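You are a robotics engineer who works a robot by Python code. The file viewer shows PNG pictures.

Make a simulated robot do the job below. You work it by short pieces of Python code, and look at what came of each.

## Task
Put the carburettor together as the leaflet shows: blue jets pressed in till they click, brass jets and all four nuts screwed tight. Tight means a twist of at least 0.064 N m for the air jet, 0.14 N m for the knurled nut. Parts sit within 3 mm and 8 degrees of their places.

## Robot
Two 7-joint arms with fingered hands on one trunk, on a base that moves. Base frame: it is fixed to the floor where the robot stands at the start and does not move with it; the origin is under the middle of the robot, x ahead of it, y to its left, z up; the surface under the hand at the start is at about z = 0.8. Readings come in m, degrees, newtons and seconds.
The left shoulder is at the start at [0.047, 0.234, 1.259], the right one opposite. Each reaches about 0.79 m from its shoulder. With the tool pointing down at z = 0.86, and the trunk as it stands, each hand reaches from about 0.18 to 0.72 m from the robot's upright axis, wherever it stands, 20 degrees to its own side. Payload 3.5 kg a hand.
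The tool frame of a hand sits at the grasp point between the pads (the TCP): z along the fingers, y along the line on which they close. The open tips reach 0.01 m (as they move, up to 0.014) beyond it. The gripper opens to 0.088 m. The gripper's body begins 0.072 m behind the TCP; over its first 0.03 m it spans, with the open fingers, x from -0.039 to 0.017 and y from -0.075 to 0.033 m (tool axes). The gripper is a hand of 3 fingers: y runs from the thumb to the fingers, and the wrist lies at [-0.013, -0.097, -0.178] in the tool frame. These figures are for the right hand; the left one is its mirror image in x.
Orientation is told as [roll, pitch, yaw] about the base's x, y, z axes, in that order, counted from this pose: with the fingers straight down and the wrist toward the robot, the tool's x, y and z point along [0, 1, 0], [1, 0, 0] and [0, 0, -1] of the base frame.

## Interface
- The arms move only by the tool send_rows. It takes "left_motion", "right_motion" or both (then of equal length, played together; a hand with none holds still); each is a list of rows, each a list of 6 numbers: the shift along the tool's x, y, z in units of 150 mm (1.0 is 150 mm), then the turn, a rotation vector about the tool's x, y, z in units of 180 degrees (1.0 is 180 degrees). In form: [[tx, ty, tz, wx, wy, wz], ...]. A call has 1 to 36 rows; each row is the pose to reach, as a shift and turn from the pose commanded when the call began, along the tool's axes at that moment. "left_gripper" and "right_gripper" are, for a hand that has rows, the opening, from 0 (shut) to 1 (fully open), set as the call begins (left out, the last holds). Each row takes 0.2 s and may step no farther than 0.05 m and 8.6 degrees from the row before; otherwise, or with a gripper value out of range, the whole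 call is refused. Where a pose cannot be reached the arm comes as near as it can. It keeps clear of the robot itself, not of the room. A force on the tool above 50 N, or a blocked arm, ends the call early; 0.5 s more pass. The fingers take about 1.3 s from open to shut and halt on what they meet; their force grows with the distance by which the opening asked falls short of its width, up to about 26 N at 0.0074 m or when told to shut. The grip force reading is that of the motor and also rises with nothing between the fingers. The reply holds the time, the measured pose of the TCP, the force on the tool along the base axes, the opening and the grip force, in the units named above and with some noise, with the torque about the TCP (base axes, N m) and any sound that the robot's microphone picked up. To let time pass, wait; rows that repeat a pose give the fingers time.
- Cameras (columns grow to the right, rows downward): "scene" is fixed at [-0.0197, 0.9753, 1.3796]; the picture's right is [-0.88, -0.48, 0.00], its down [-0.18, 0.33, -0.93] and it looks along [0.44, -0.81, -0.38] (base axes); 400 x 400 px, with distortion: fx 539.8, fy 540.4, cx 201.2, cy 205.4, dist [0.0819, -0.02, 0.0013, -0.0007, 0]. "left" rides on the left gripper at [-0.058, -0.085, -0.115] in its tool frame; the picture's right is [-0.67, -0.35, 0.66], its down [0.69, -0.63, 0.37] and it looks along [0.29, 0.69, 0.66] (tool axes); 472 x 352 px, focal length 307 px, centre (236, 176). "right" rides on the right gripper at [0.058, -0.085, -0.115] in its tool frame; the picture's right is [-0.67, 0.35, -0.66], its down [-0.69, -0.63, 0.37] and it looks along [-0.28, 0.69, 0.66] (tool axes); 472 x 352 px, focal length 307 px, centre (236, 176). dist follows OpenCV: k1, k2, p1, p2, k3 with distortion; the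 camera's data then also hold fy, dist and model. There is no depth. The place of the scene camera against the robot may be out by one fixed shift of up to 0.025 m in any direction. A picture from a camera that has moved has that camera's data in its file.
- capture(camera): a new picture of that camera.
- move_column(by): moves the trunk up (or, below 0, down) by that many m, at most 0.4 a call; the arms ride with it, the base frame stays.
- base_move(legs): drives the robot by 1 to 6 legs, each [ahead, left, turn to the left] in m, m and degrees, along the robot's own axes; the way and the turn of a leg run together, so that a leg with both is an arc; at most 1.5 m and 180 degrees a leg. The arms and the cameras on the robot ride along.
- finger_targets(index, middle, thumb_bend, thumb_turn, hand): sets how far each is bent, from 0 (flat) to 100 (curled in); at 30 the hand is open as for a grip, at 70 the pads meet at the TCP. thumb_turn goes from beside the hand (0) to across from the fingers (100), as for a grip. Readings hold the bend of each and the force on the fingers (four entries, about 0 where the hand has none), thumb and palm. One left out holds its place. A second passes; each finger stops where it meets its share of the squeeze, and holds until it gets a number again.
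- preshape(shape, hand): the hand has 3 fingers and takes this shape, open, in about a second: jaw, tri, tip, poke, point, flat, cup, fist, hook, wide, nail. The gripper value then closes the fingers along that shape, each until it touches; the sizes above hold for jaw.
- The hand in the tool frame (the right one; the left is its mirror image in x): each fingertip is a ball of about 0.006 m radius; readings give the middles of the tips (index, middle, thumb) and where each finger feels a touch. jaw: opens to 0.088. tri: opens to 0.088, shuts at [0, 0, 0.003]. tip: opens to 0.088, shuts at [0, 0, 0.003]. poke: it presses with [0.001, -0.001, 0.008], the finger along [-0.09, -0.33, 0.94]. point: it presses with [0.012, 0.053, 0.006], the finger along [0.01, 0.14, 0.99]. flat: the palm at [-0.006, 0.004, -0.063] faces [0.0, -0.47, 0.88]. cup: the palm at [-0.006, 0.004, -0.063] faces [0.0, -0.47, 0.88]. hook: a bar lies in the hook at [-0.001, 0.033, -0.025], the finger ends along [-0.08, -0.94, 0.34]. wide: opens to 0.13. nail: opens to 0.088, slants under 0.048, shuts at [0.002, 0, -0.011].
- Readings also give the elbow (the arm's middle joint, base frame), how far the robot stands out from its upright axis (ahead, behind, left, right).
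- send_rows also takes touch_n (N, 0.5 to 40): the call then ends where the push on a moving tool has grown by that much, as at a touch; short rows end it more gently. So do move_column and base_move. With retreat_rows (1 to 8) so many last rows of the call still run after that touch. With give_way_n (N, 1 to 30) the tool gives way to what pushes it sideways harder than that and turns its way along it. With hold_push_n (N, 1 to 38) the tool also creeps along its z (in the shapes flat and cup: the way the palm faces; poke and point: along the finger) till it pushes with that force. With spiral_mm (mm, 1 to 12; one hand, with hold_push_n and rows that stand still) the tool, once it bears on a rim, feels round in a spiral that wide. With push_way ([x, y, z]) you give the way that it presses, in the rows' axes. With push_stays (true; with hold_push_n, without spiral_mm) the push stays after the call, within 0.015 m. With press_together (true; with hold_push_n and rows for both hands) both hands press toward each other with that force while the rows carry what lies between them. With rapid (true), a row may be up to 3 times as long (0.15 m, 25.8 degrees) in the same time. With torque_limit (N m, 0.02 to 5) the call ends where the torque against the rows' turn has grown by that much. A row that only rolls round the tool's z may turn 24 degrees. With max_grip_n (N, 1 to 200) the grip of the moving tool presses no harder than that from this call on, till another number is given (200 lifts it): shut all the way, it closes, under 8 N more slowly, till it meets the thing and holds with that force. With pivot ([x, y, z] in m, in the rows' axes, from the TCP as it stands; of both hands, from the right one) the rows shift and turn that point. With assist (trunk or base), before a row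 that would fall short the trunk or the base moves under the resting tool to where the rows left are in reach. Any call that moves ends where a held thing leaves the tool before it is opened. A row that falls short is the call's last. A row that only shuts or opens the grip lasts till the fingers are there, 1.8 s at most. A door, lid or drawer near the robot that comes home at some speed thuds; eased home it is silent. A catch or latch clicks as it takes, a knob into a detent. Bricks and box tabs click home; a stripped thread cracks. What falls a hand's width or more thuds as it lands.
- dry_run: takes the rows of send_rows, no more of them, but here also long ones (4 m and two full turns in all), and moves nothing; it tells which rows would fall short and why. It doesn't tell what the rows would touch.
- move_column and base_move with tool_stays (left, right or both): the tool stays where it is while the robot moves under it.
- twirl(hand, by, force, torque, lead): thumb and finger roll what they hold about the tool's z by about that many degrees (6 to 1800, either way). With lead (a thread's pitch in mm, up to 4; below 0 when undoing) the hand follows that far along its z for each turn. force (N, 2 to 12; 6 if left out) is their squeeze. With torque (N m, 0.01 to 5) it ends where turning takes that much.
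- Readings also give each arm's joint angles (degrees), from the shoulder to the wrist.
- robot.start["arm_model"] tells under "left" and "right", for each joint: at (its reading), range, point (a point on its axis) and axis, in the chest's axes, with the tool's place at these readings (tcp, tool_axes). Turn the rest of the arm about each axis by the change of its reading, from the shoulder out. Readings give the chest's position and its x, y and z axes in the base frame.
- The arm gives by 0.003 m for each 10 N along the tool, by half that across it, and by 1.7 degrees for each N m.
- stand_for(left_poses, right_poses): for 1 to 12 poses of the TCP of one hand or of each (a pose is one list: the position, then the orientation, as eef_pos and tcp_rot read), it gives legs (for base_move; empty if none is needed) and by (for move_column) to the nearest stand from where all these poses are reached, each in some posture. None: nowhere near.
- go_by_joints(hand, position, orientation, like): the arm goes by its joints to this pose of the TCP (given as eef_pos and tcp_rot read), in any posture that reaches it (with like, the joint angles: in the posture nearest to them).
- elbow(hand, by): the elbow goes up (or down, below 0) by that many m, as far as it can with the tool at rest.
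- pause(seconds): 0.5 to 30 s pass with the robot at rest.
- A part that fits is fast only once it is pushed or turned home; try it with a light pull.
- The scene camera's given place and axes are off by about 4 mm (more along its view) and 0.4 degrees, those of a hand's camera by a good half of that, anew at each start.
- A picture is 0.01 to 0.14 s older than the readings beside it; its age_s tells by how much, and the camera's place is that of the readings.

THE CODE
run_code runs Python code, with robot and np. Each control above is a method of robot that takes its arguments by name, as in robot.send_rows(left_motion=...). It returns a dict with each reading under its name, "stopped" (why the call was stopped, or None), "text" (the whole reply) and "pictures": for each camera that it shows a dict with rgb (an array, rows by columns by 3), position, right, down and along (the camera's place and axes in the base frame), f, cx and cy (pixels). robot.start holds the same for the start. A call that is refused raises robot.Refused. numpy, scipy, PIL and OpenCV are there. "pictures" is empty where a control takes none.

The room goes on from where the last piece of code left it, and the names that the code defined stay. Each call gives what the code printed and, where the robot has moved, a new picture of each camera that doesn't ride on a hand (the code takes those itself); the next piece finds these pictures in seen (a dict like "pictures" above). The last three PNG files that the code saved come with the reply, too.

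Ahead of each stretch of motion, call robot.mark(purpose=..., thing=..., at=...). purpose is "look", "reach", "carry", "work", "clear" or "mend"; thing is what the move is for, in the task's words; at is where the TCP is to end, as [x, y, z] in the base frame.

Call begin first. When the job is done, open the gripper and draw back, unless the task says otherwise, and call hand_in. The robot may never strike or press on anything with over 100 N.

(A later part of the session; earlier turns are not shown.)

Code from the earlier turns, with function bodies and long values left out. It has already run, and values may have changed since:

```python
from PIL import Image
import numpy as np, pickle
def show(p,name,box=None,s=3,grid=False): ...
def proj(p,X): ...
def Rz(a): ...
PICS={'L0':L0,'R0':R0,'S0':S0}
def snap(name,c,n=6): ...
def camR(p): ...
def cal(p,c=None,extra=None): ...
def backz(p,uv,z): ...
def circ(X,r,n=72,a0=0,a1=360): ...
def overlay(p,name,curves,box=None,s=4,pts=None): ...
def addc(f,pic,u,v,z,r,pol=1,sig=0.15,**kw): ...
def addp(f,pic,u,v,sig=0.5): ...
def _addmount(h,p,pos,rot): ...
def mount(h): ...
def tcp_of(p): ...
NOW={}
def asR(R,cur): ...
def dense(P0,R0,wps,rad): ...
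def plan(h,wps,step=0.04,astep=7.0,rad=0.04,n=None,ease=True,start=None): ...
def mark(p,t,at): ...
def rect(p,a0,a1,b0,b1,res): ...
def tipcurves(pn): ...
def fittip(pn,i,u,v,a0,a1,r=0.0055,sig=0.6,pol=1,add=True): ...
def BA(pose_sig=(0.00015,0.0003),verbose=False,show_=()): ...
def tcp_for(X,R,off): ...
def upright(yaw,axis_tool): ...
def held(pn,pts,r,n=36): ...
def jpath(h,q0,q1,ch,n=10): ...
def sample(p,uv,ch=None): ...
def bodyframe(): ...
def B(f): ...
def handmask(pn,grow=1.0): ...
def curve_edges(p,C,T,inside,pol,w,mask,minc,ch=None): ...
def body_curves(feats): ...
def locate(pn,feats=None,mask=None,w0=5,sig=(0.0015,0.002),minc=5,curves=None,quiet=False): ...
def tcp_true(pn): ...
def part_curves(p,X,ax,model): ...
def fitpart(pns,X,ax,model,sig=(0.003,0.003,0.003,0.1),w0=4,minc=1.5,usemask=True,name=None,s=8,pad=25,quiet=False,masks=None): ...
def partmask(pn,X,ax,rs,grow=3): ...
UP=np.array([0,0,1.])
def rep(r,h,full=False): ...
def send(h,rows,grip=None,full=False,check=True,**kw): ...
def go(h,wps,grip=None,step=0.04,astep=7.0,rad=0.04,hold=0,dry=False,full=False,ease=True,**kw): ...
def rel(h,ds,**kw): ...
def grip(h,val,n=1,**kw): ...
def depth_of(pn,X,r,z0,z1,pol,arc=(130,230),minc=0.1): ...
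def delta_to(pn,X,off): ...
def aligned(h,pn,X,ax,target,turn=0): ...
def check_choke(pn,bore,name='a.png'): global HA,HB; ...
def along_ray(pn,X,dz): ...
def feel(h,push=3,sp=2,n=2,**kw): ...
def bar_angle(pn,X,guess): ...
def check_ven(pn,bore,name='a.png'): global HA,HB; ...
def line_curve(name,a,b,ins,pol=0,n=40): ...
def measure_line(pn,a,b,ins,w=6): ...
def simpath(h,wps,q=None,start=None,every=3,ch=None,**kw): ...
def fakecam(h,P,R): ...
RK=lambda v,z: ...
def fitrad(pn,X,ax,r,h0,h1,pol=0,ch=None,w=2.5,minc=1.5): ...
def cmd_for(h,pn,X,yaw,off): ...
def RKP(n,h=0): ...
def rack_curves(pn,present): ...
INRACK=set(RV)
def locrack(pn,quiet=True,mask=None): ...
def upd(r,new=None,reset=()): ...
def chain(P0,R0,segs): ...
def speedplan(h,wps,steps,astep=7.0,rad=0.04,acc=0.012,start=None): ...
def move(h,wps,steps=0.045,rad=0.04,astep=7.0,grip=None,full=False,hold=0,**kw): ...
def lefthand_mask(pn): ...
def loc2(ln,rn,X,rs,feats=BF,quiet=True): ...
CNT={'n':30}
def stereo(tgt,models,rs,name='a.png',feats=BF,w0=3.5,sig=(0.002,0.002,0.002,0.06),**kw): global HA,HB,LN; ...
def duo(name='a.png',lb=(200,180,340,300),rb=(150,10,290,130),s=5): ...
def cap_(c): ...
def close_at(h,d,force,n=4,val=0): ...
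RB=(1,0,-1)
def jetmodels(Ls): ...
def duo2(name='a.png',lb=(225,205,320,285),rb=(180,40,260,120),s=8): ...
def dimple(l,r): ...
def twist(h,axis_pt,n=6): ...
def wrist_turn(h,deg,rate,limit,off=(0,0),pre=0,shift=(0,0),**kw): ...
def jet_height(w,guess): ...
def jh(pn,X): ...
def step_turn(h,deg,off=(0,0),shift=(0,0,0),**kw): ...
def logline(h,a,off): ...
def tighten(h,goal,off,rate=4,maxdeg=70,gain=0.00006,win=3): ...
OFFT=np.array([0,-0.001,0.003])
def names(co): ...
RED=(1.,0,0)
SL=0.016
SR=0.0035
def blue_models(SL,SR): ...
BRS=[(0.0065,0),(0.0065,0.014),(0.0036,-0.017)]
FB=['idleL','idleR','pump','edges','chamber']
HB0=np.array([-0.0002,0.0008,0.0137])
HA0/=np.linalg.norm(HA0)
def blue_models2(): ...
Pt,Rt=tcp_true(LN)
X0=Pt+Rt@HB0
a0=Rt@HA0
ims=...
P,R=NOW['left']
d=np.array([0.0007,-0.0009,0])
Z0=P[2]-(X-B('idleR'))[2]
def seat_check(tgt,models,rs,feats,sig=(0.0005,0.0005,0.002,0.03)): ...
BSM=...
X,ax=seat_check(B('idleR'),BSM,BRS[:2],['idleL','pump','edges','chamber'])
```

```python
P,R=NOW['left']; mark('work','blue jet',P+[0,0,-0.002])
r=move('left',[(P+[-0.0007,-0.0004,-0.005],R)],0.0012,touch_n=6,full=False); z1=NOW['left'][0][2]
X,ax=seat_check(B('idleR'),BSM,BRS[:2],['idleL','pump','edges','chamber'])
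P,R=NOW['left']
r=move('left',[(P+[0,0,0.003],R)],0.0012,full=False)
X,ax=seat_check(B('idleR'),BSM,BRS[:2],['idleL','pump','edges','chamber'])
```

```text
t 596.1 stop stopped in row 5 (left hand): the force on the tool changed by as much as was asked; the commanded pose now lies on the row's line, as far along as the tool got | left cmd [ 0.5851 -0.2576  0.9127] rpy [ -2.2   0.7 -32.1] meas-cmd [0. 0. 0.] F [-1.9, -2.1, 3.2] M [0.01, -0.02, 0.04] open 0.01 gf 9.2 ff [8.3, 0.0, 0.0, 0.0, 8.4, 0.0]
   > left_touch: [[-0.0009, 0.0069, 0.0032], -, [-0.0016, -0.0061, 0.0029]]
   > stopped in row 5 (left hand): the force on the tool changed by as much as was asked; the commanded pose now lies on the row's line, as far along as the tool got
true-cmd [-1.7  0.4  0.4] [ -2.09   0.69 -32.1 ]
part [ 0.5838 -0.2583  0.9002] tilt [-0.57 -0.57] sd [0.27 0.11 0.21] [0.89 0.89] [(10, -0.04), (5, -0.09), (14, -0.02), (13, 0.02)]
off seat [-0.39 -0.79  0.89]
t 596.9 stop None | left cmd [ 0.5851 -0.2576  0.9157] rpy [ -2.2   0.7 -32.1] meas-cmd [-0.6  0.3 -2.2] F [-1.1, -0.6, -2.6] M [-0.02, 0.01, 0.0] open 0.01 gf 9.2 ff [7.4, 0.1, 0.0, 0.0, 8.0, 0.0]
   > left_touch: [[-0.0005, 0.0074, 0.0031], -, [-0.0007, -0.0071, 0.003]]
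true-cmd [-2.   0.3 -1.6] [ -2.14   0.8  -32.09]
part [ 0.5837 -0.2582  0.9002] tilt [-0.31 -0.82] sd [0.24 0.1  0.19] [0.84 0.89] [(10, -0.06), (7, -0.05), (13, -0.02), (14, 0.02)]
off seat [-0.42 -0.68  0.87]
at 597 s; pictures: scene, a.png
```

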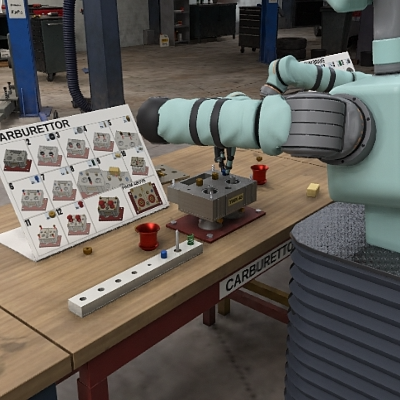

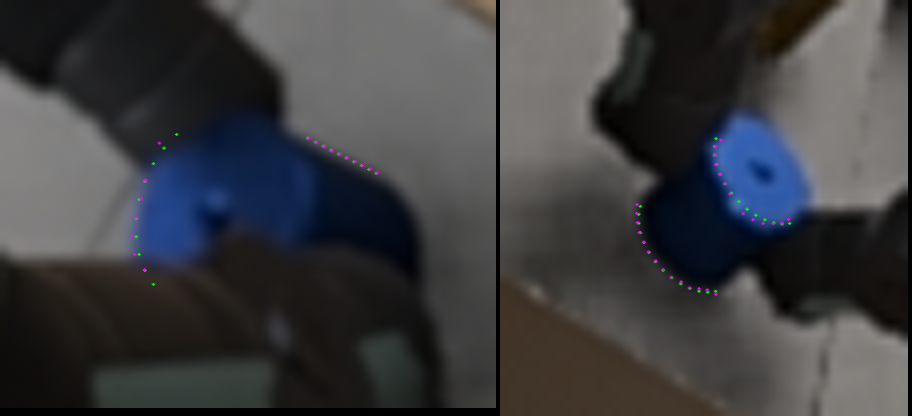

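```python
mark('clear','blue jet',NOW['left'][0]+[0,0,0.03])
r=grip('left',0.30,2)
P,R=NOW['left']
T=tcp_for(RKP('blue2',0.010),-20,OFFT)
mark('reach','second blue jet',T)
r=move('left',[(P+[0,0,0.032],R),(np.r_[T[:2]+[0.002,0.008],0.94],-20),(T+[0,0,0.02],-20),(T,-20)],[0.02,0.045,0.035,0.012],rad=0.025,full=True)
snap('L58','left'); Pt,Rt=locrack('L58',quiet=False)
d=Rt.T@(RKP('blue2',0.010)-Pt); print('in tool',d*1e3)
X,ax=fitpart(['L58'],RKP('blue2'),UP,[('c',0.0063,0.014,100,260,1,RED),('s',0.0064,0.001,0.012,1,1,RED),('c',0.0064,0,-30,80,1,RED)],sig=(0.001,0.001,0.0001,0.002),usemask=False,name='a.png'); print((X-RKP('blue2'))*1e3); show(PICS['L58'],'b.png',s=2)
```

```text
t 598.5 stop None | left cmd [ 0.5851 -0.2576  0.9157] rpy [ -2.2   0.7 -32.1] meas-cmd [-0.4 -0.  -0.3] F [0.1, 0.7, 0.4] M [-0.02, 0.0, -0.02] open 0.0284 gf 0.1 ff [0.1, 0.0, 0.0, 0.1, 0.1, 0.1]
   q [ 90.  36. -78. 110.  74. -86. 105.] elbow [0.5499, 0.0913, 1.1273] tips [[-0.0006, 0.0186, 0.0031], [0.0072, -0.0038, -0.0402], [0.0003, -0.0195, 0.002]] bend [58.0, 93.0, 57.0, 100.0]
   > left_mean force: [-0.3, -0.09, -0.66]
t 602.9 stop None | left cmd [0.556  0.093  0.8368] rpy [ -0.    0.1 -20.1] meas-cmd [ 1.   1.5 -1. ] F [0.3, 0.4, -0.1] M [0.06, 0.01, 0.0] open 0.0285 gf 0.0 ff [0.1, 0.0, 0.1, 0.0, 0.0, 0.0]
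   q [ 29.  93. -52. 138.  44. -56.  87.] elbow [0.3608, 0.3751, 1.1406] tips [[-0.0006, 0.0186, 0.0031], [0.007, -0.0032, -0.0397], [0.0003, -0.0195, 0.002]] bend [58.0, 93.0, 57.0, 100.0]
L58 cam adj mm [-1.4   0.5   0.28] deg [-0.04 -0.04 -0.03] {'rn': (52, 0.02), 'rf': (53, 0.04), 'rr': (15, 0.06), 'blue2': (10, 0.84)}
L58 true-cmd [-0.   1.9 -0.5] [ -0.18   0.17 -20.19]
in tool [-2.879  -0.6073  1.89  ]
part [0.5544 0.0922 0.8244] tilt [-0.   -0.01] sd [0.11 0.05 0.1 ] [0.11 0.11] [(13, -0.01), (13, -0.07), (11, 0.07)]
[ 0.0021 -0.1414  0.0017]
at 603 s; pictures: scene, a.png, b.png
```

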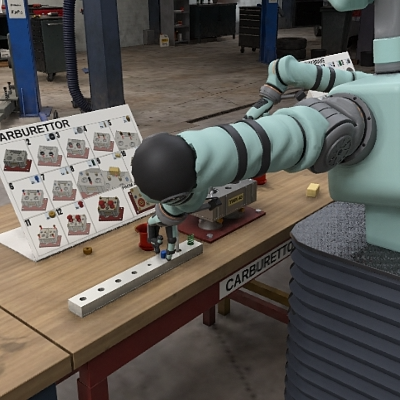

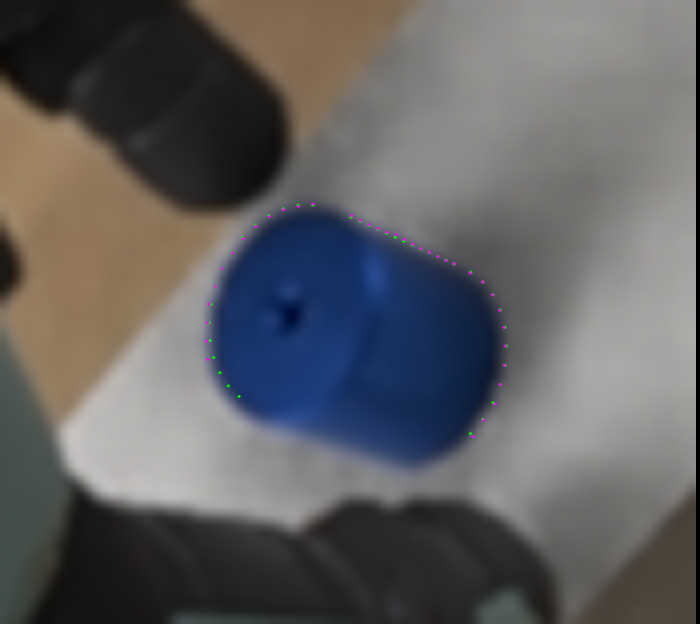

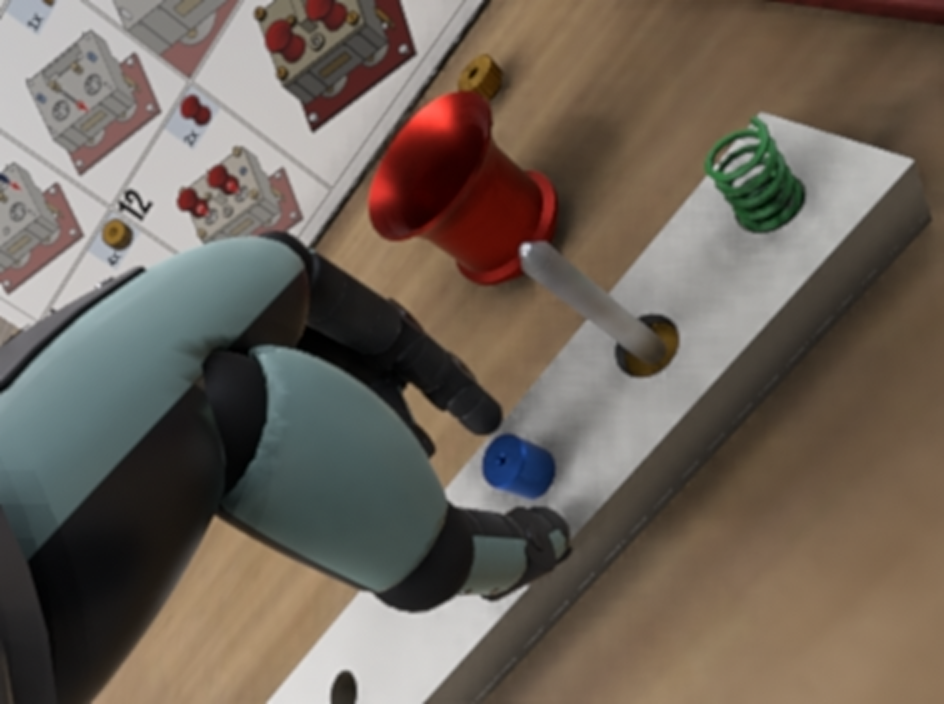

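```python
P,R=NOW['left']
r=close_at('left',R@[-0.0021,0.0002,-0.0007],9,n=5)
snap('L59','left'); Pt,Rt=locrack('L59'); INRACK.discard('blue2')
HB=Rt.T@(RKP('blue2')-Pt); HA=Rt.T@UP; print(HB*1e3)
P,R=NOW['left']
T=tcp_for(B('idleL')+[0,0,0.025],-32,HB)
mark('carry','second blue jet',tcp_for(B('idleL'),-32,HB))
r=move('left',[(P+[0,0,0.026],R),(P+[0,0,0.125],R),(np.r_[T[:2],0.96],-32),(T,-32)],[0.011,0.04,0.045,0.015],rad=0.03,full=True)
X,ax=stereo(B('idleL'),blue_models(SL,SR),BRS,feats=FB,usemask=False,sig=(0.002,0.002,0.002,0.1))
print('stem end',(X-ax*SL-B('idleL'))*1e3)
duo('b.png',(200,190,330,300),(160,0,280,100),7)
```

```text
t 604.4 stop None | left cmd [0.5557 0.0915 0.8372] rpy [ -0.    0.1 -20.1] meas-cmd [ 0.6  1.4 -0.8] F [-0.4, 0.3, -0.6] M [-0.02, 0.0, -0.02] open 0.013 gf 9.3 ff [6.0, 0.0, 0.0, 0.0, 6.4, 0.1]
   q [ 30.  93. -52. 138.  44. -56.  88.] elbow [0.3568, 0.3744, 1.141] tips [[-0.001, 0.0105, 0.0025], [0.0074, -0.0036, -0.0409], [-0.001, -0.0118, 0.0027]] bend [67.0, 94.0, 64.0, 100.0]
   > left_mean force: [-0.06, -0.01, 0.15]
   > left_touch: [[-0.0014, 0.0069, 0.0029], -, [-0.0012, -0.0067, 0.0017]]
L59 true-cmd [0.2 1.4 0.3] [ -0.29   0.29 -20.25]
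[-0.9217 -1.148  13.0456]
t 608.0 stop None | left cmd [ 0.6149 -0.1188  0.9369] rpy [ -0.   0. -32.] meas-cmd [-0.5 -1.  -1.3] F [0.2, 1.1, 0.1] M [0.04, 0.01, 0.05] open 0.012 gf 9.2 ff [6.8, 0.0, 0.0, 0.0, 6.8, 0.1]
   q [  62.   52.  -47.  124.   78. -100.   86.] elbow [0.5046, 0.2226, 1.0485] tips [[-0.001, 0.0096, 0.0036], [0.0067, -0.0018, -0.0496], [-0.001, -0.0118, 0.0027]] bend [67.0, 100.0, 64.0, 100.0]
   > left_touch: [[-0.0002, 0.0059, 0.0033], -, [-0.0005, -0.0077, 0.002]]
true-cmd [-0.9 -0.8  0.1] [ -0.17   0.14 -32.19]
part [ 0.613  -0.12    0.9254] tilt [ 1.9  -2.25] sd [0.12 0.05 0.14] [0.28 0.63] [(11, 0.4), (10, -0.05), (10, -0.03), (8, -0.18), (16, -0.0), (13, -0.01), (13, -0.06), (0, None), (6, -0.1), (0, None)]
L47 to target [-0.63 -1.43 26.07] in tool [-0.9 -0.6 11.6] [-1.1  2.7]
stem end [-1.1622 -0.7964 10.0878]
at 608 s; pictures: scene, a.png, b.png
```

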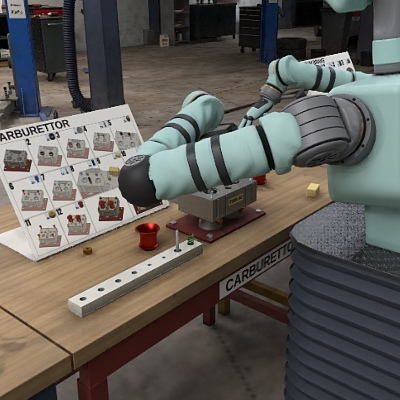

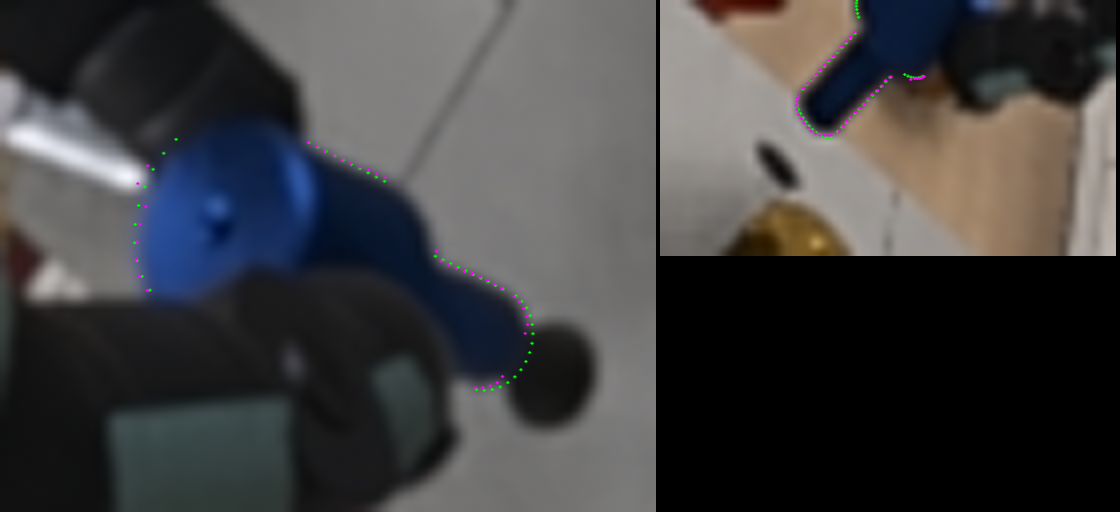

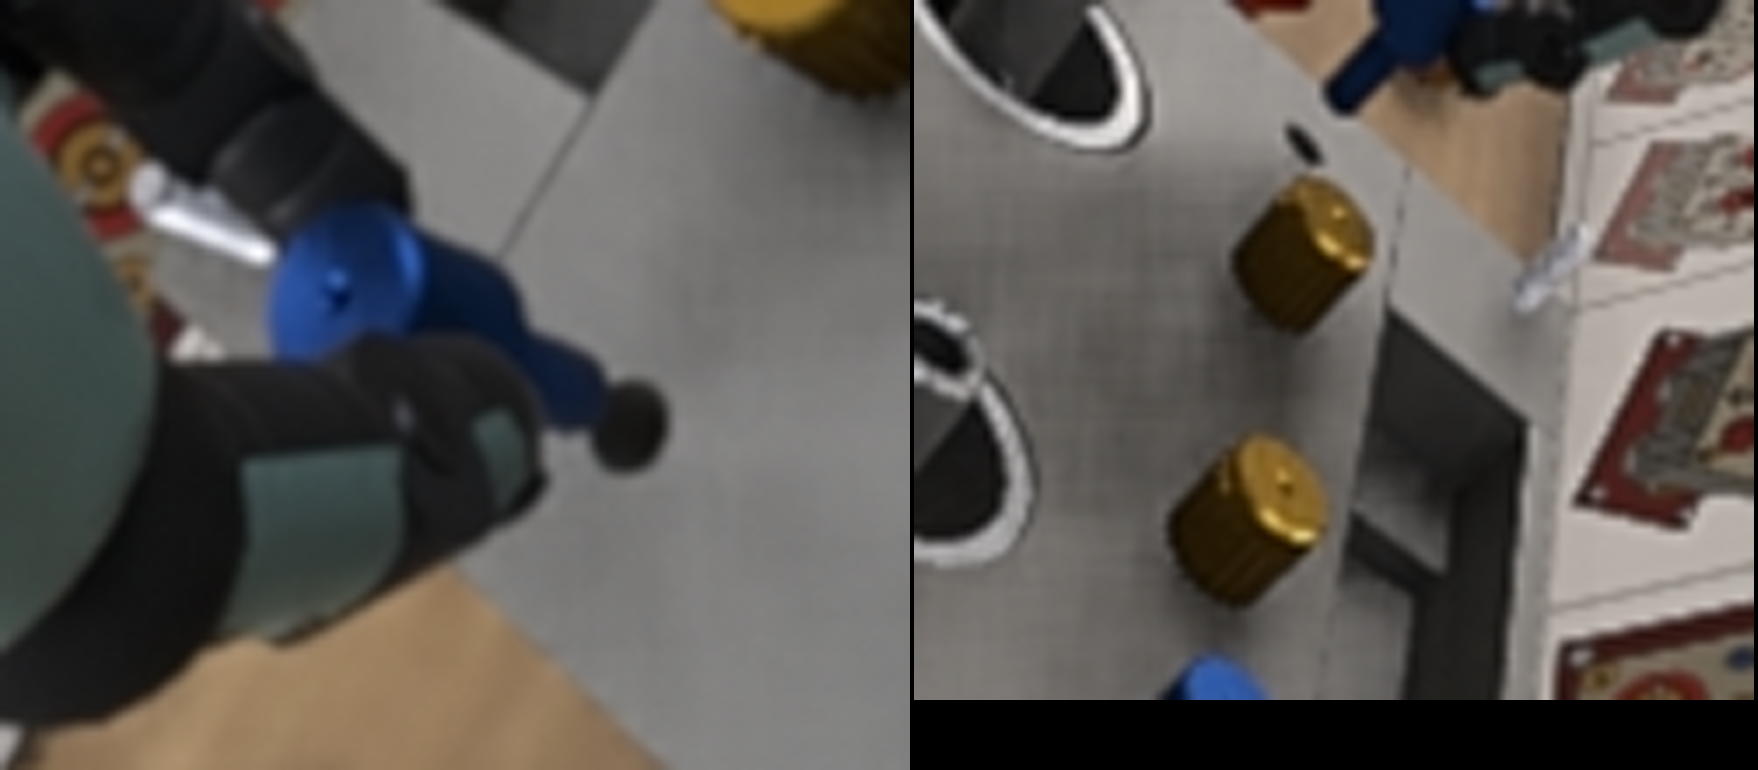

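```python
ax2=(ax+UP)/2; ax2/=np.linalg.norm(ax2)
Pc,Rc=aligned('left',LN,X-ax*SL,ax2,B('idleL')+[-0.0002,-0.0002,0.003])
HBk,HAk=HB.copy(),HA.copy()
r=move('left',[(Pc,Rc)],0.008)
X,ax=stereo(B('idleL'),blue_models2(),BRS,feats=FB,usemask=False,sig=(0.001,0.001,0.0007,0.015),w0=2.5)
print('stem end',(X-ax*SL-B('idleL'))*1e3); Pt,Rt=tcp_true(LN); print('predicted',(Pt+Rt@(HBk-HAk*SL)-B('idleL'))*1e3)
ims=[overlay(n,None,[circ(B('idleL'),0.0041,30)]+[c[0] for c in part_curves(cal(n),X,ax,[('c',SR,-SL,0,360,1)])],box=np.r_[np.round(proj(cal(n),B('idleL'))[0])-20,np.round(proj(cal(n),B('idleL'))[0])+20],s=16) for n in (LN,'R'+LN[1:])]
Image.fromarray(np.clip((np.hstack(ims)/255.)**0.6*255,0,255).astype(np.uint8)).save('b.png')
```

```text
t 608.8 stop None | left cmd [ 0.6154 -0.1179  0.9298] rpy [ -0.5  -1.4 -32. ] meas-cmd [-0.2 -0.8 -0.2] F [-0.5, 0.2, -0.8] M [0.01, -0.01, -0.03] open 0.012 gf 8.9 ff [6.8, 0.0, 0.1, 0.0, 6.8, 0.0]
   > left_touch: [[-0.0012, 0.0064, 0.0024], -, [0.0, -0.0078, 0.0013]]
true-cmd [-1.   0.4 -0. ] [ -0.63  -1.53 -32.16]
part [ 0.6135 -0.1181  0.9177] tilt [ 0.63 -0.94] sd [0.09 0.06 0.15] [0.38 0.53] [(5, 0.09), (10, -0.2), (8, -0.49), (10, -0.02), (10, 0.01), (2, -0.13), (8, -0.02), (8, -0.15)]
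L48 to target [-0.18  0.45 18.33] in tool [-1.  -0.8 12.1] [-1.1  2.6]
stem end [-0.3512  0.7154  2.3328]
predicted [-0.1464  0.709   2.8045]
at 609 s; pictures: scene, a.png, b.png
```

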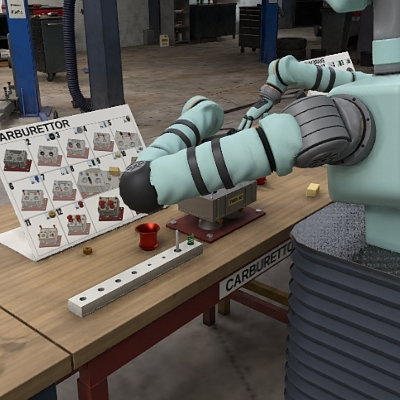

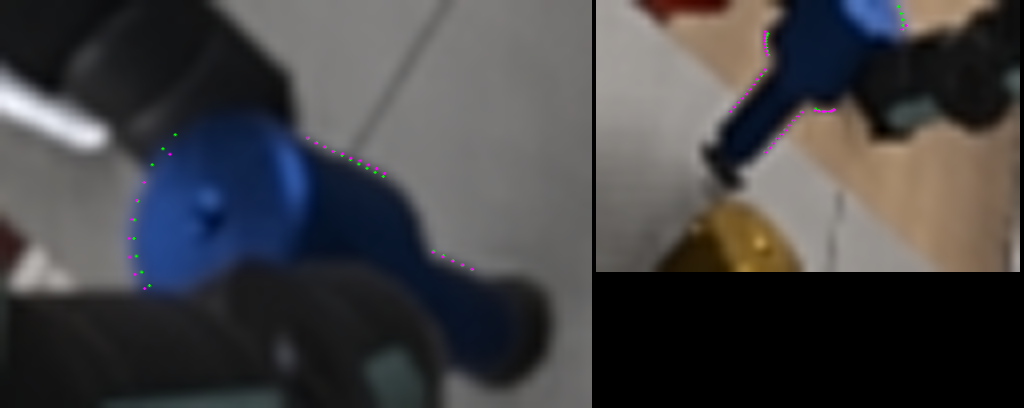

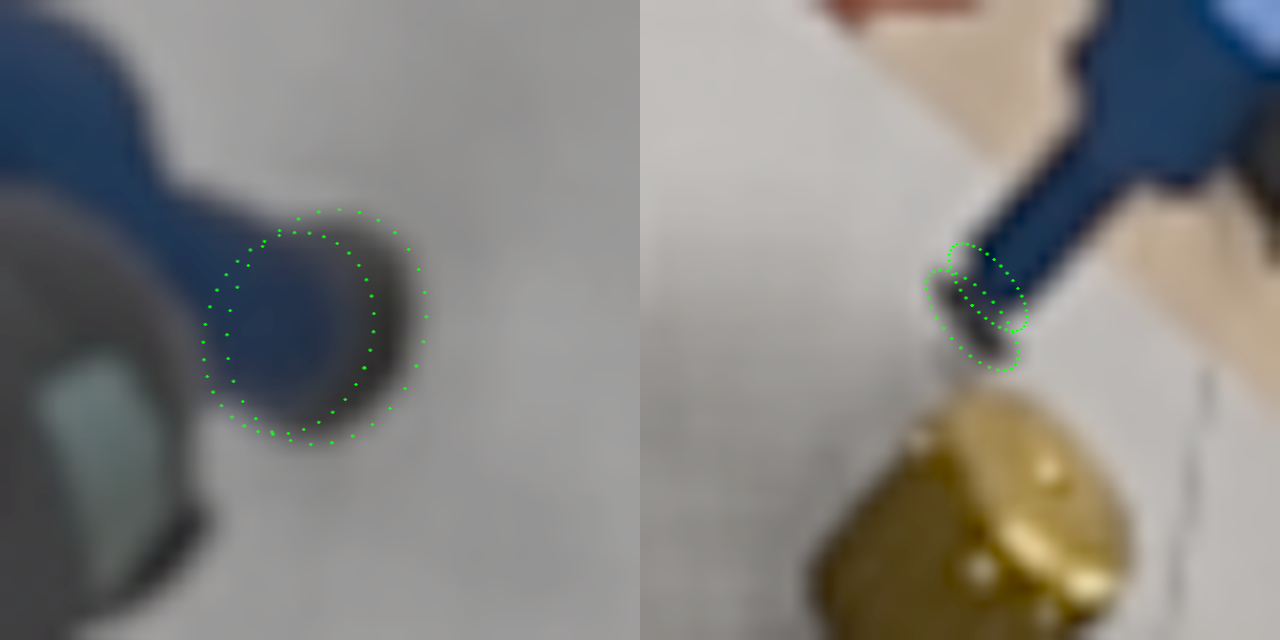

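```python
P,R=NOW['left']; d=np.array([0.0,-0.0004,0]); Z0=P[2]-(X-B('idleL'))[2]; print('seat z',Z0)
mark('work','second blue jet',np.r_[P[:2],Z0])
r=move('left',[(P+d+[0,0,-0.001],R),(P+d+[0,0,-0.0215],R)],[0.002,0.004],rad=0.0005,touch_n=6,full=True)
print('left to seat',(NOW['left'][0][2]-Z0)*1e3)
X,ax=seat_check(B('idleL'),BSM,BRS[:2],['idleR','pump','edges','chamber'][1:])
```

```text
seat z 0.9114269634393625
t 610.3 stop None | left cmd [ 0.6154 -0.1183  0.9083] rpy [ -0.5  -1.4 -32. ] meas-cmd [-1.2  0.4  2.8] F [0.1, -1.2, 3.5] M [-0.04, 0.05, 0.03] open 0.012 gf 8.9 ff [7.9, 0.0, 0.1, 0.1, 7.1, 0.0]
   q [ 57.  51. -47. 124.  71. -96.  83.] elbow [0.4928, 0.2266, 1.0293] tips [[-0.001, 0.0096, 0.0036], [0.0067, -0.0018, -0.0496], [-0.001, -0.0118, 0.0027]] bend [67.0, 100.0, 64.0, 100.0]
   > left_touch: [[-0.0012, 0.0053, 0.0028], -, [-0.0005, -0.0076, 0.0019]]
   > heard: snap
left to seat -3.1703685460114928
true-cmd [-1.3  0.5  3.6] [ -0.58  -1.62 -32.12]
part [ 0.6138 -0.1189  0.9002] tilt [-1.22  0.19] sd [0.29 0.11 0.2 ] [1.06 1.06] [(9, -0.05), (7, -0.6), (14, -0.09), (14, 0.12)]
off seat [ 0.18 -0.26  0.87]
at 610 s; pictures: scene, a.png
```

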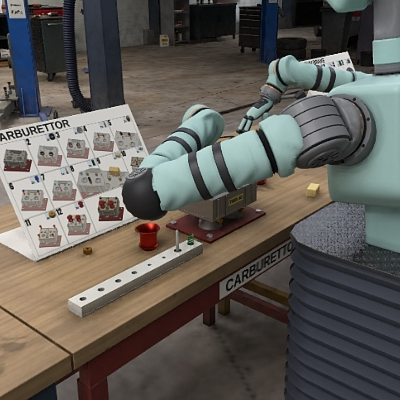

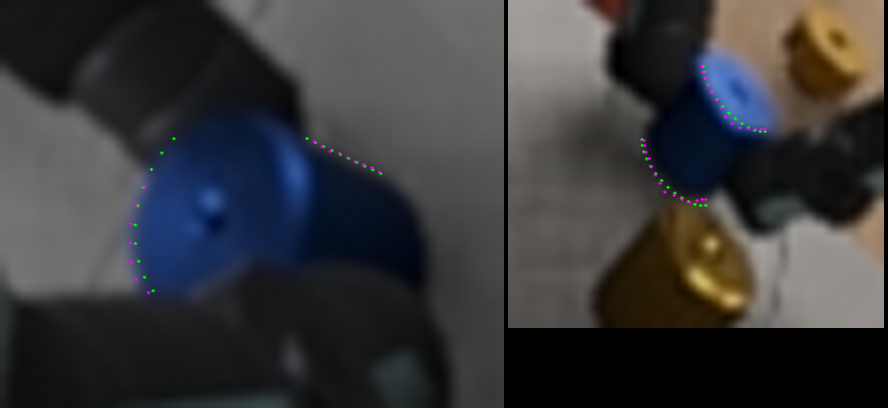

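```python
P,R=NOW['left']
r=move('left',[(P+[0,0,0.0058],R)],0.002)
X,ax=seat_check(B('idleL'),BSM,BRS[:2],['pump','edges','chamber'])
g=lambda im,gm=0.6: np.clip((im/255.)**gm*255,0,255).astype(np.uint8)
p=cal('L55'); uv=proj(p,B('pump'))[0]
im1=overlay('L55',None,[circ(B('pump')-[0,0,h],0.0086,40) for h in (0,0.02,0.03,0.04)],box=np.r_[uv-45,uv+45],s=8)
im0=overlay('L55',None,[],box=np.r_[uv-45,uv+45],s=8)
Image.fromarray(np.hstack([g(im0,0.45),g(im1,0.45)])).save('a.png')
ims=[overlay(n,None,[circ(RKP('pist',h),r_,24) for h,r_ in ((0,0.0086),(-0.004,0.008),(0.045,0.003))]+[circ(RKP('spring',h),0.008,24) for h in (0,0.02)],box=b,s=6) for n,b in (('L56',(315,0,472,135)),('L58',(250,45,420,200)))]
Image.fromarray(np.hstack([np.pad(i,((0,930-i.shape[0]),(0,4),(0,0))) for i in ims])).save('b.png')
```

```text
t 611.2 stop None | left cmd [ 0.6155 -0.1184  0.9137] rpy [ -0.5  -1.4 -32.1] meas-cmd [ 0.4 -0.3 -1.5] F [0.2, 0.7, -2.2] M [-0.02, -0.04, -0.02] open 0.0119 gf 9.1 ff [6.8, 0.0, 0.0, 0.1, 6.8, 0.0]
   > left_touch: [[-0.0015, 0.0054, 0.0029], -, [-0.001, -0.0074, 0.0021]]
true-cmd [-1.1  0.5 -1.3] [ -0.61  -1.45 -32.13]
part [ 0.6136 -0.1191  0.9   ] tilt [-1.13 -0.22] sd [0.32 0.11 0.17] [1.   1.05] [(10, -0.05), (5, -0.86), (14, -0.07), (14, 0.05)]
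off seat [-0.1  -0.49  0.62]
at 611 s; pictures: scene, a.png, b.png
```

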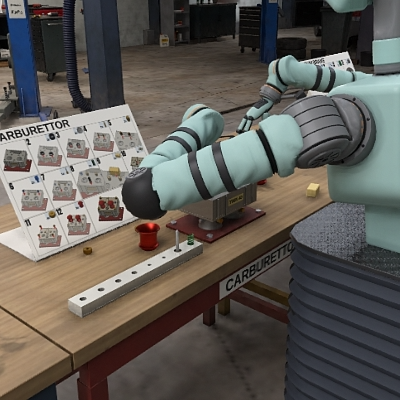

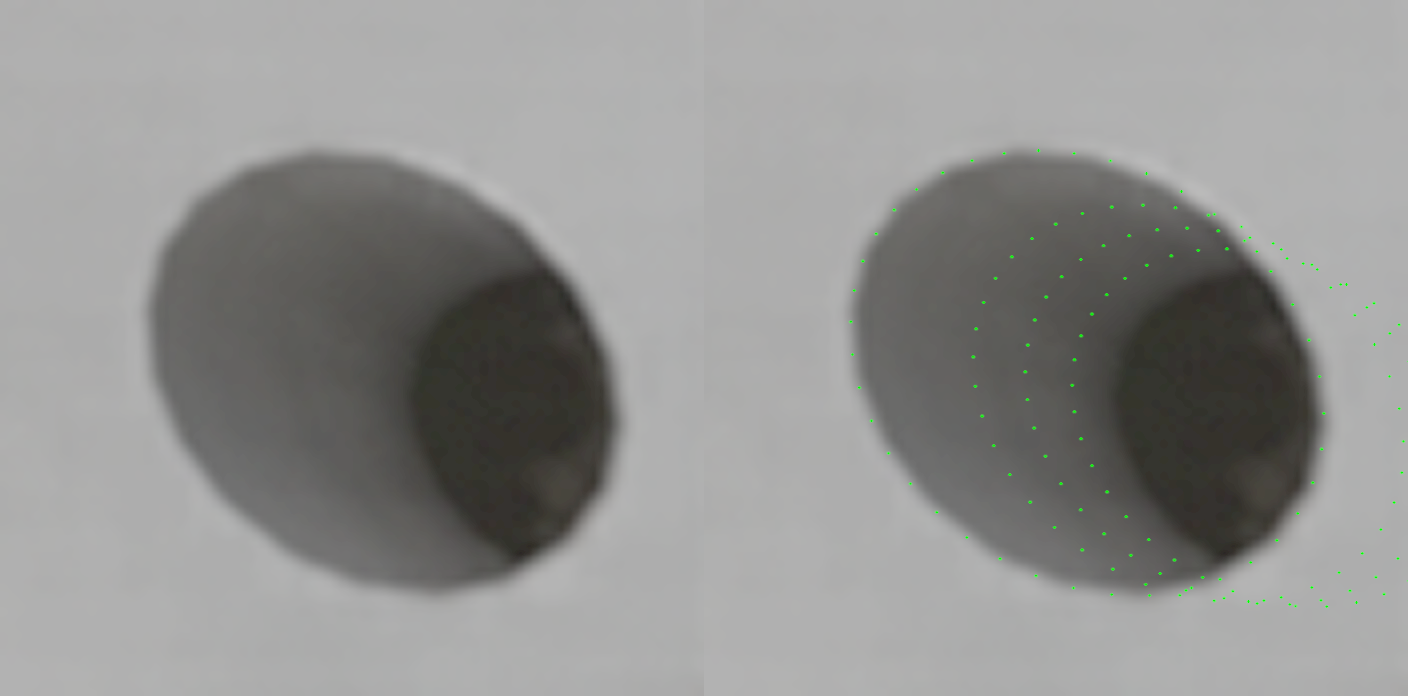

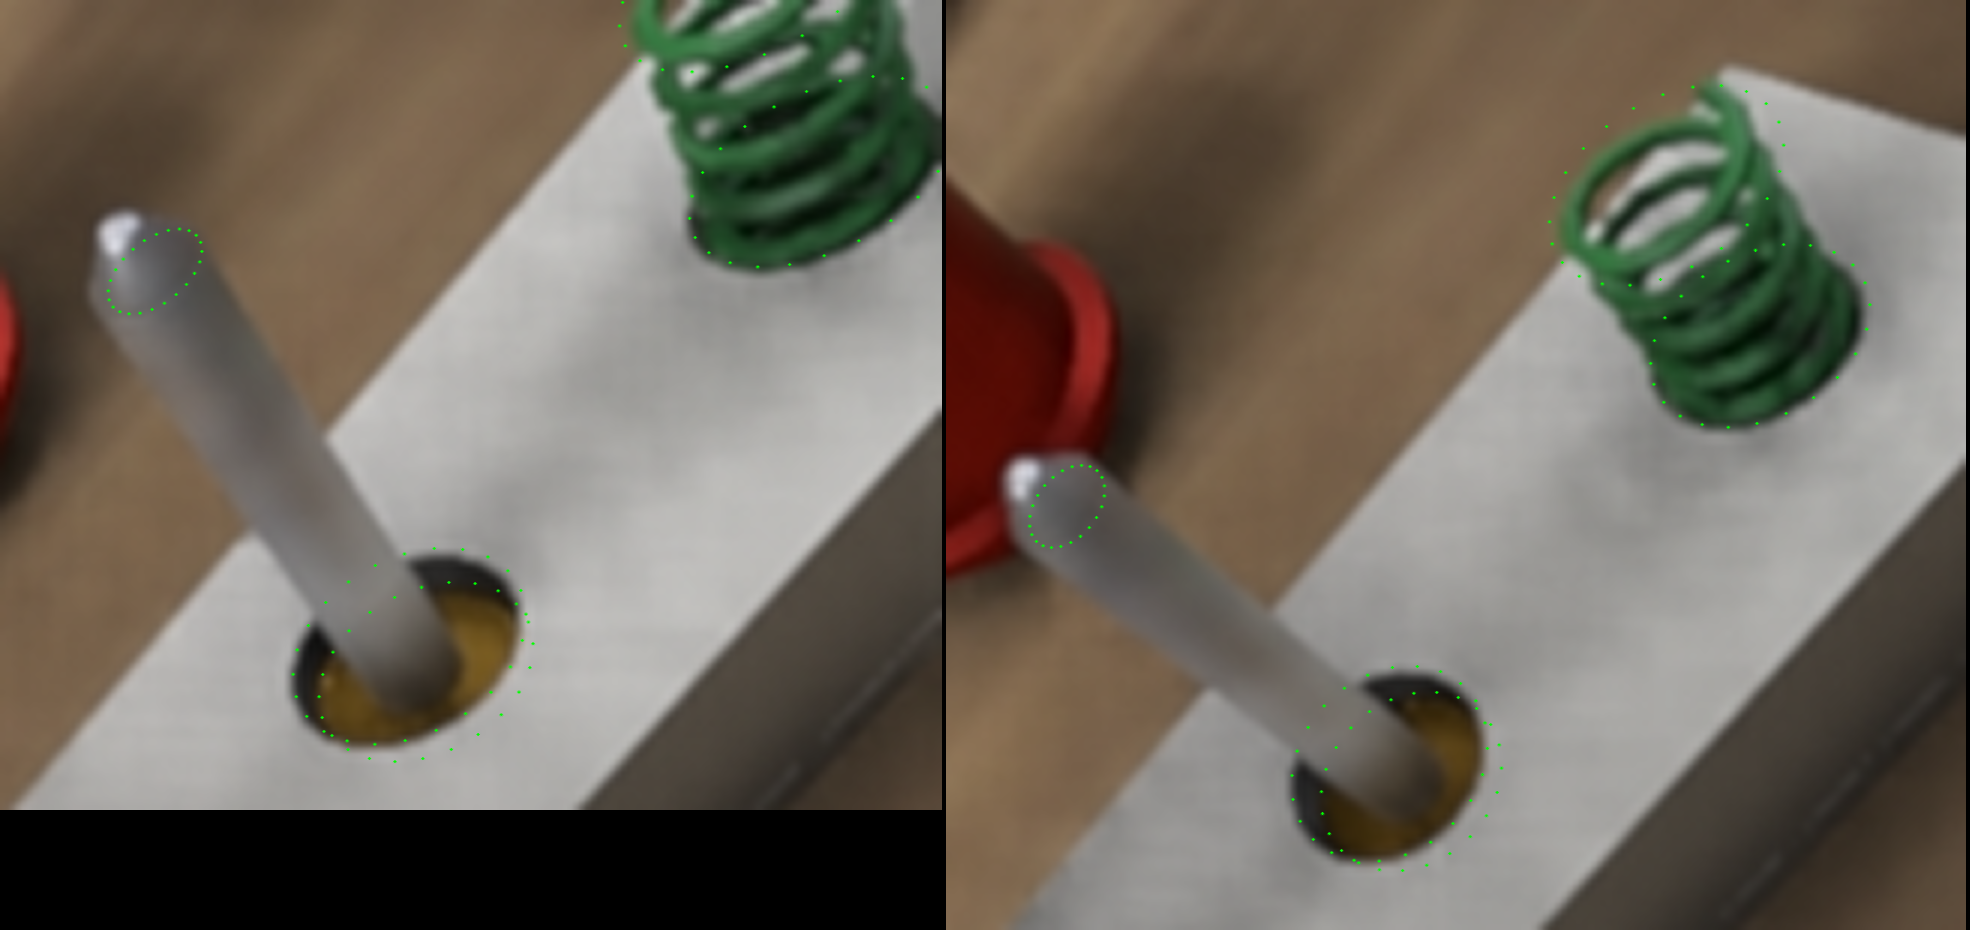

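```python
mark('clear','second blue jet',NOW['left'][0]+[0,0,0.03])
r=grip('left',0.28,2)
P,R=NOW['left']
T=tcp_for(RKP('pist',0.0395),-22,[-0.0007,-0.001,0.003])+[0.0005,-0.0005,0]
mark('reach','pump piston',T)
r=move('left',[(P+[0,0,0.03],R),(np.r_[T[:2],0.935],-22),(T+[0,0,0.02],-22),(T,-22)],[0.02,0.045,0.03,0.012],rad=0.025,full=True)
snap('L60','left'); Pt,Rt=locrack('L60',quiet=False)
PM=[('s',0.004,0.003,0.030,1,1),('s',0.004,0.003,0.030,-1,1)]
print('in tool',Rt.T@(RKP('pist',0.0395)-Pt)*1e3)
overlay('L60','a.png',[c[0] for c in part_curves(cal('L60'),RKP('pist'),UP,[('s',0.004,0.0,0.044,1,1),('s',0.004,0.0,0.044,-1,1),('c',0.004,0.044,0,360,1),('c',0.0086,0,0,360,1)])],box=(215,195,345,295),s=8); show(PICS['L60'],'b.png',s=2)
```

```text
t 612.5 stop None | left cmd [ 0.6155 -0.1184  0.9137] rpy [ -0.5  -1.4 -32.1] meas-cmd [-0.3  0.   0.5] F [0.3, -0.4, 0.0] M [-0.02, 0.02, 0.01] open 0.0248 gf 0.1 ff [0.1, 0.1, 0.0, 0.0, 0.1, 0.0]
   q [ 57.  51. -47. 124.  72. -97.  84.] elbow [0.493, 0.2299, 1.0304] tips [[0.0001, 0.0181, 0.0031], [0.0071, -0.0046, -0.041], [-0.0005, -0.0192, 0.0029]] bend [58.0, 94.0, 58.0, 100.0]
   > left_mean force: [0.07, -0.13, -0.9]
Traceback (most recent call last):
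  File "code126", line 6, in <module>
    r=move('left',[(P+[0,0,0.03],R),(np.r_[T[:2],0.935],-22),(T+[0,0,0.02],-22),(T,-22)],[0.02,0.045,0.03,0.012],rad=0.025,full=True)
  File "code64", line 27, in move
    return send(h,rows,grip,full,**kw)
  File "code30", line 33, in send
    if 'every row is in reach' not in t: raise RuntimeError(t)
                                         ^^^^^^^^^^^^^^^^^^^^^
RuntimeError: left hand would fall short: row 7 (row 7: joint 4 at its end (1 is at the shoulder); short by 0.027 m and 1.0 degrees; another posture of the arm reaches the last pose; with assist the robot looks for a place from which the rows are in reach)
left fingertips at the last pose, as now bent (base frame): [[0.563, 0.044, 0.863], [0.545, 0.058, 0.907], [0.528, 0.057, 0.864]]
at 613 s; pictures: scene
```

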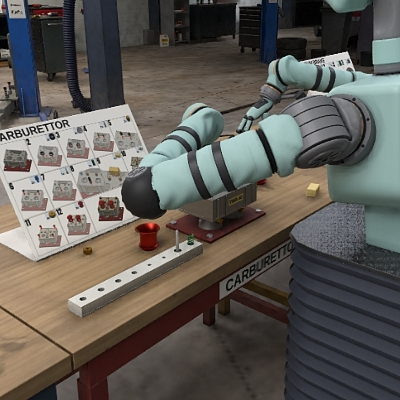

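```python
def tryp(h,wps,rad=0.025):
    rows=speedplan(h,wps,0.06,9,rad,acc=0.05)
    if len(rows)>36: rows=[rows[int(round(i))] for i in np.linspace(0,len(rows)-1,36)]
    t=robot.dry_run(**{h+'_motion':rows})['text'].split('\n')[0]; return len(rows),t[:230]
P,R=NOW['left']
for yw,yp in [(-60,-45),(-50,-40),(-40,-35),(-30,-32),(0,-20),(15,-10),(30,0)]:
    T=tcp_for(RKP('pist',0.0395),yw,OFFT); Tp=tcp_for(B('pump')+[0,0,0.068],yp,OFFT)
    wps=[(P+[0,0,0.025],R),(np.r_[T[:2]+[0.03,-0.04],0.925],yw),(T+[0,0,0.022],yw),(T,yw),(T+[0,0,0.04],yw),(np.r_[T[:2]+[0,-0.09],0.985],(yw+yp)/2),(Tp+[0,0,0.015],yp),(Tp,yp),(Tp-[0,0,0.055],yp)]
    print(yw,yp,tryp('left',wps,0.01))
```

```text
-60 -45 (12, 'every row is in reach')
-50 -40 (12, 'every row is in reach')
-40 -35 (12, 'every row is in reach')
-30 -32 (12, 'left hand would fall short: row 6, 7 (row 6: joint 4 at its end (1 is at the shoulder); short by 0.009 m and 0.0 degrees; another posture of the arm reaches the last pose; with assist the robot looks for a place from which the row')
0 -20 (12, 'left hand would fall short: row 5, 6, 7, 8 (row 5: joint 4 at its end (1 is at the shoulder); short by 0.029 m and 0.0 degrees; another posture of the arm reaches the last pose; with assist the robot looks for a place from which t')
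15 -10 (13, 'left hand would fall short: row 6, 7, 8, 9, 10, 11, 12, 13 (row 6: joint 4, 6 at its end (1 is at the shoulder); short by 0.004 m and 0.0 degrees; another posture of the arm reaches the last pose; with assist the robot looks for a')
30 0 (14, 'left hand would fall short: row 6, 7, 8 (row 6: joint 7 at its end (1 is at the shoulder); short by 0.008 m and 2.0 degrees; another posture of the arm reaches the last pose; with assist the robot looks for a place from which the ')
at 613 s; pictures: scene
```

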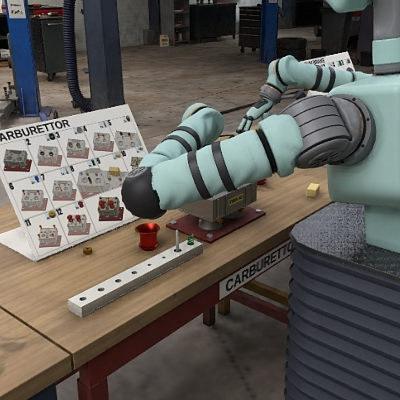

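```python
P,R=NOW['left']
T=tcp_for(RKP('pist',0.0395),-45,[-0.0007,-0.001,0.003])+[0.0003,-0.0005,0]
mark('reach','pump piston',T)
r=move('left',[(P+[0,0,0.03],R),(np.r_[T[:2]+[0.01,-0.01],0.925],-45),(T+[0,0,0.02],-45),(T,-45)],[0.02,0.045,0.03,0.012],rad=0.025,full=True)
snap('L60','left'); Pt,Rt=locrack('L60',quiet=False)
print('in tool',Rt.T@(RKP('pist',0.0395)-Pt)*1e3)
overlay('L60','a.png',[c[0] for c in part_curves(cal('L60'),RKP('pist'),UP,[('s',0.004,0.0,0.044,1,1),('s',0.004,0.0,0.044,-1,1),('c',0.004,0.044,0,360,1),('c',0.0086,0,0,360,1)])],box=(215,195,345,295),s=8); show(PICS['L60'],'b.png',s=2)
```

```text
t 615.9 stop None | left cmd [0.5468 0.0496 0.867 ] rpy [  0.  -0. -45.] meas-cmd [-0.6  0.1  0.6] F [1.1, 0.7, 0.6] M [0.02, 0.04, -0.01] open 0.0254 gf 0.0 ff [0.0, 0.0, 0.0, 0.1, 0.1, 0.0]
   q [ 16.  84. -25. 138.  70. -57.  45.] elbow [0.3463, 0.376, 1.0924] tips [[0.0001, 0.0181, 0.0031], [0.0068, -0.003, -0.0396], [-0.0005, -0.0192, 0.0029]] bend [58.0, 93.0, 58.0, 100.0]
L60 cam adj mm [-0.93 -0.16  1.  ] deg [ 0.01 -0.01 -0.04] {'rn': (37, 0.04), 'rf': (32, 0.09), 'rr': (15, 0.1)}
L60 true-cmd [-0.9 -0.2  1.2] [  0.03  -0.12 -44.87]
in tool [ 0.3312 -0.9437  4.3332]
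at 616 s; pictures: scene, a.png, b.png
```

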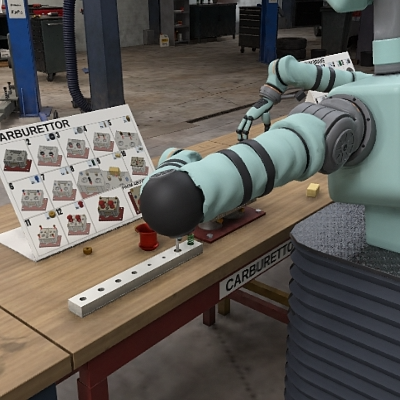

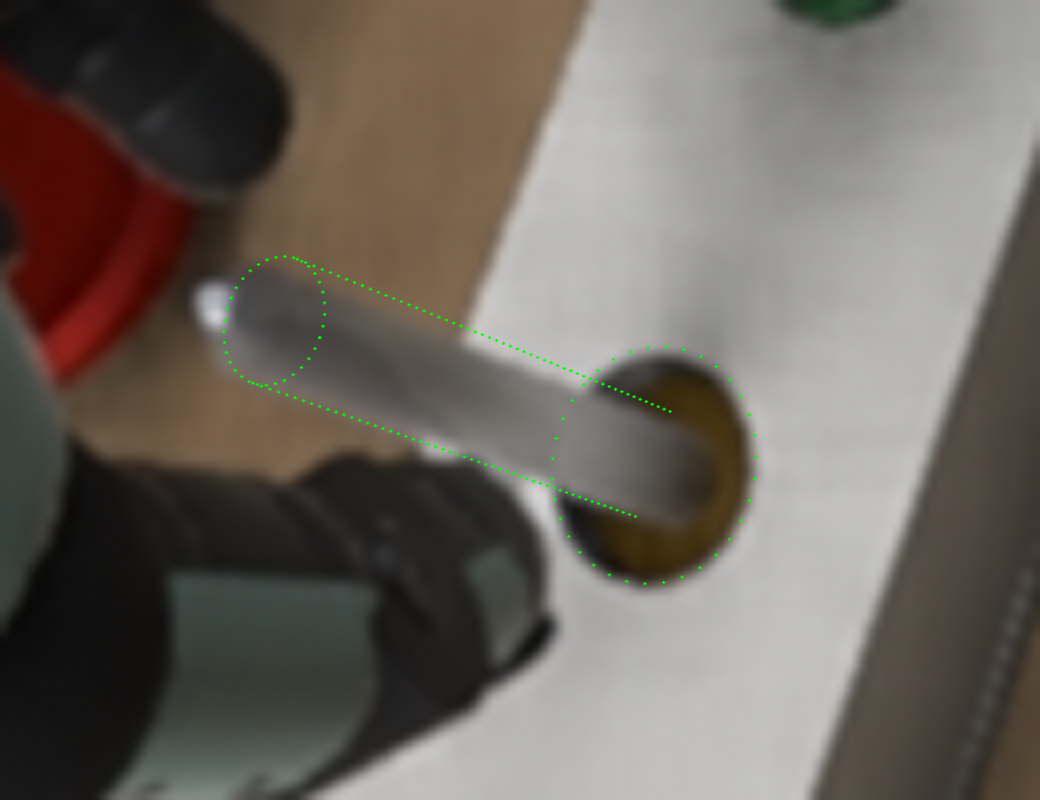

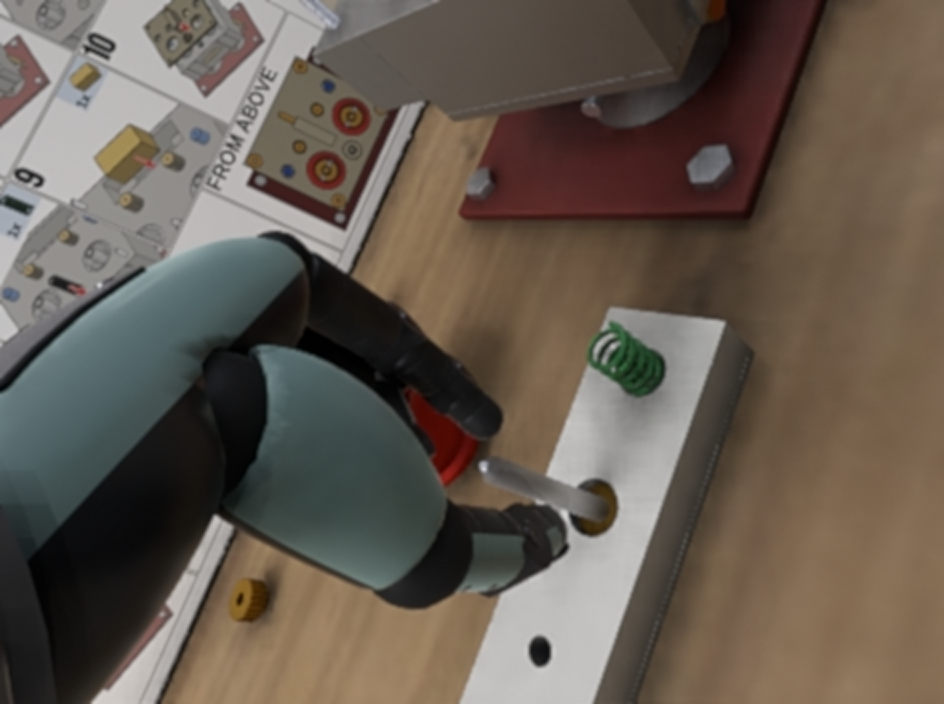

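```python
P,R=NOW['left']
r=close_at('left',R@[0.0006,0,0.0012],7,n=5)
snap('L61','left'); Pt,Rt=locrack('L61'); INRACK.discard('pist')
HB=Rt.T@(RKP('pist',-0.004)-Pt); HA=Rt.T@UP; print(HB*1e3)
P,R=NOW['left']
T=tcp_for(B('pump')+[0,0,0.024],-42,HB)
mark('carry','pump piston',tcp_for(B('pump')-[0,0,0.035],-42,HB))
r=move('left',[(P+[0,0,0.028],R),(P+[0,0,0.06],R),(np.r_[P[:2]+[-0.002,-0.075],0.99],-45),(np.r_[T[:2],0.992],-42),(T,-42)],[0.011,0.03,0.04,0.04,0.015],rad=0.02,full=True)
duo('a.png',(200,190,360,310),(110,0,230,100),6)
```

```text
t 617.4 stop None | left cmd [0.5472 0.0499 0.8658] rpy [  0.  -0. -45.] meas-cmd [ 0.1 -0.4 -0.1] F [-0.3, 0.0, -0.2] M [0.01, -0.02, 0.0] open 0.0038 gf 7.0 ff [5.9, 0.0, 0.0, 0.1, 5.9, 0.0]
   q [ 16.  84. -25. 137.  70. -57.  44.] elbow [0.346, 0.3761, 1.0907] tips [[-0.0014, 0.0046, 0.0034], [0.0067, -0.0035, -0.042], [-0.0002, -0.0101, 0.0021]] bend [70.0, 95.0, 66.0, 100.0]
   > left_mean force: [-0.18, 0.05, 0.58]
   > left_touch: [[-0.0014, 0.001, 0.0027], -, [0.0001, -0.0059, 0.002]]
L61 true-cmd [-0.1 -0.5  0.7] [  0.01  -0.1  -44.88]
[-0.5701 -1.8676 46.0901]
t 620.9 stop None | left cmd [ 0.5336 -0.1751  0.9693] rpy [  0.   0. -42.] meas-cmd [-2.4 -1.4 -0.7] F [-0.1, -0.1, -0.7] M [-0.03, 0.01, 0.0] open 0.0008 gf 6.7 ff [6.4, 0.1, 0.0, 0.0, 6.2, 0.1]
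   q [  75.   46.  -56.  132.   86. -107.   99.] elbow [0.5327, 0.1726, 1.0852] tips [[-0.0024, 0.0053, 0.0041], [0.007, -0.0017, -0.0498], [-0.001, -0.0099, 0.0022]] bend [68.0, 100.0, 67.0, 100.0]
   > left_touch: [[-0.0017, 0.0005, 0.0042], -, [-0.0011, -0.0054, 0.0026]]
at 621 s; pictures: scene, a.png
```

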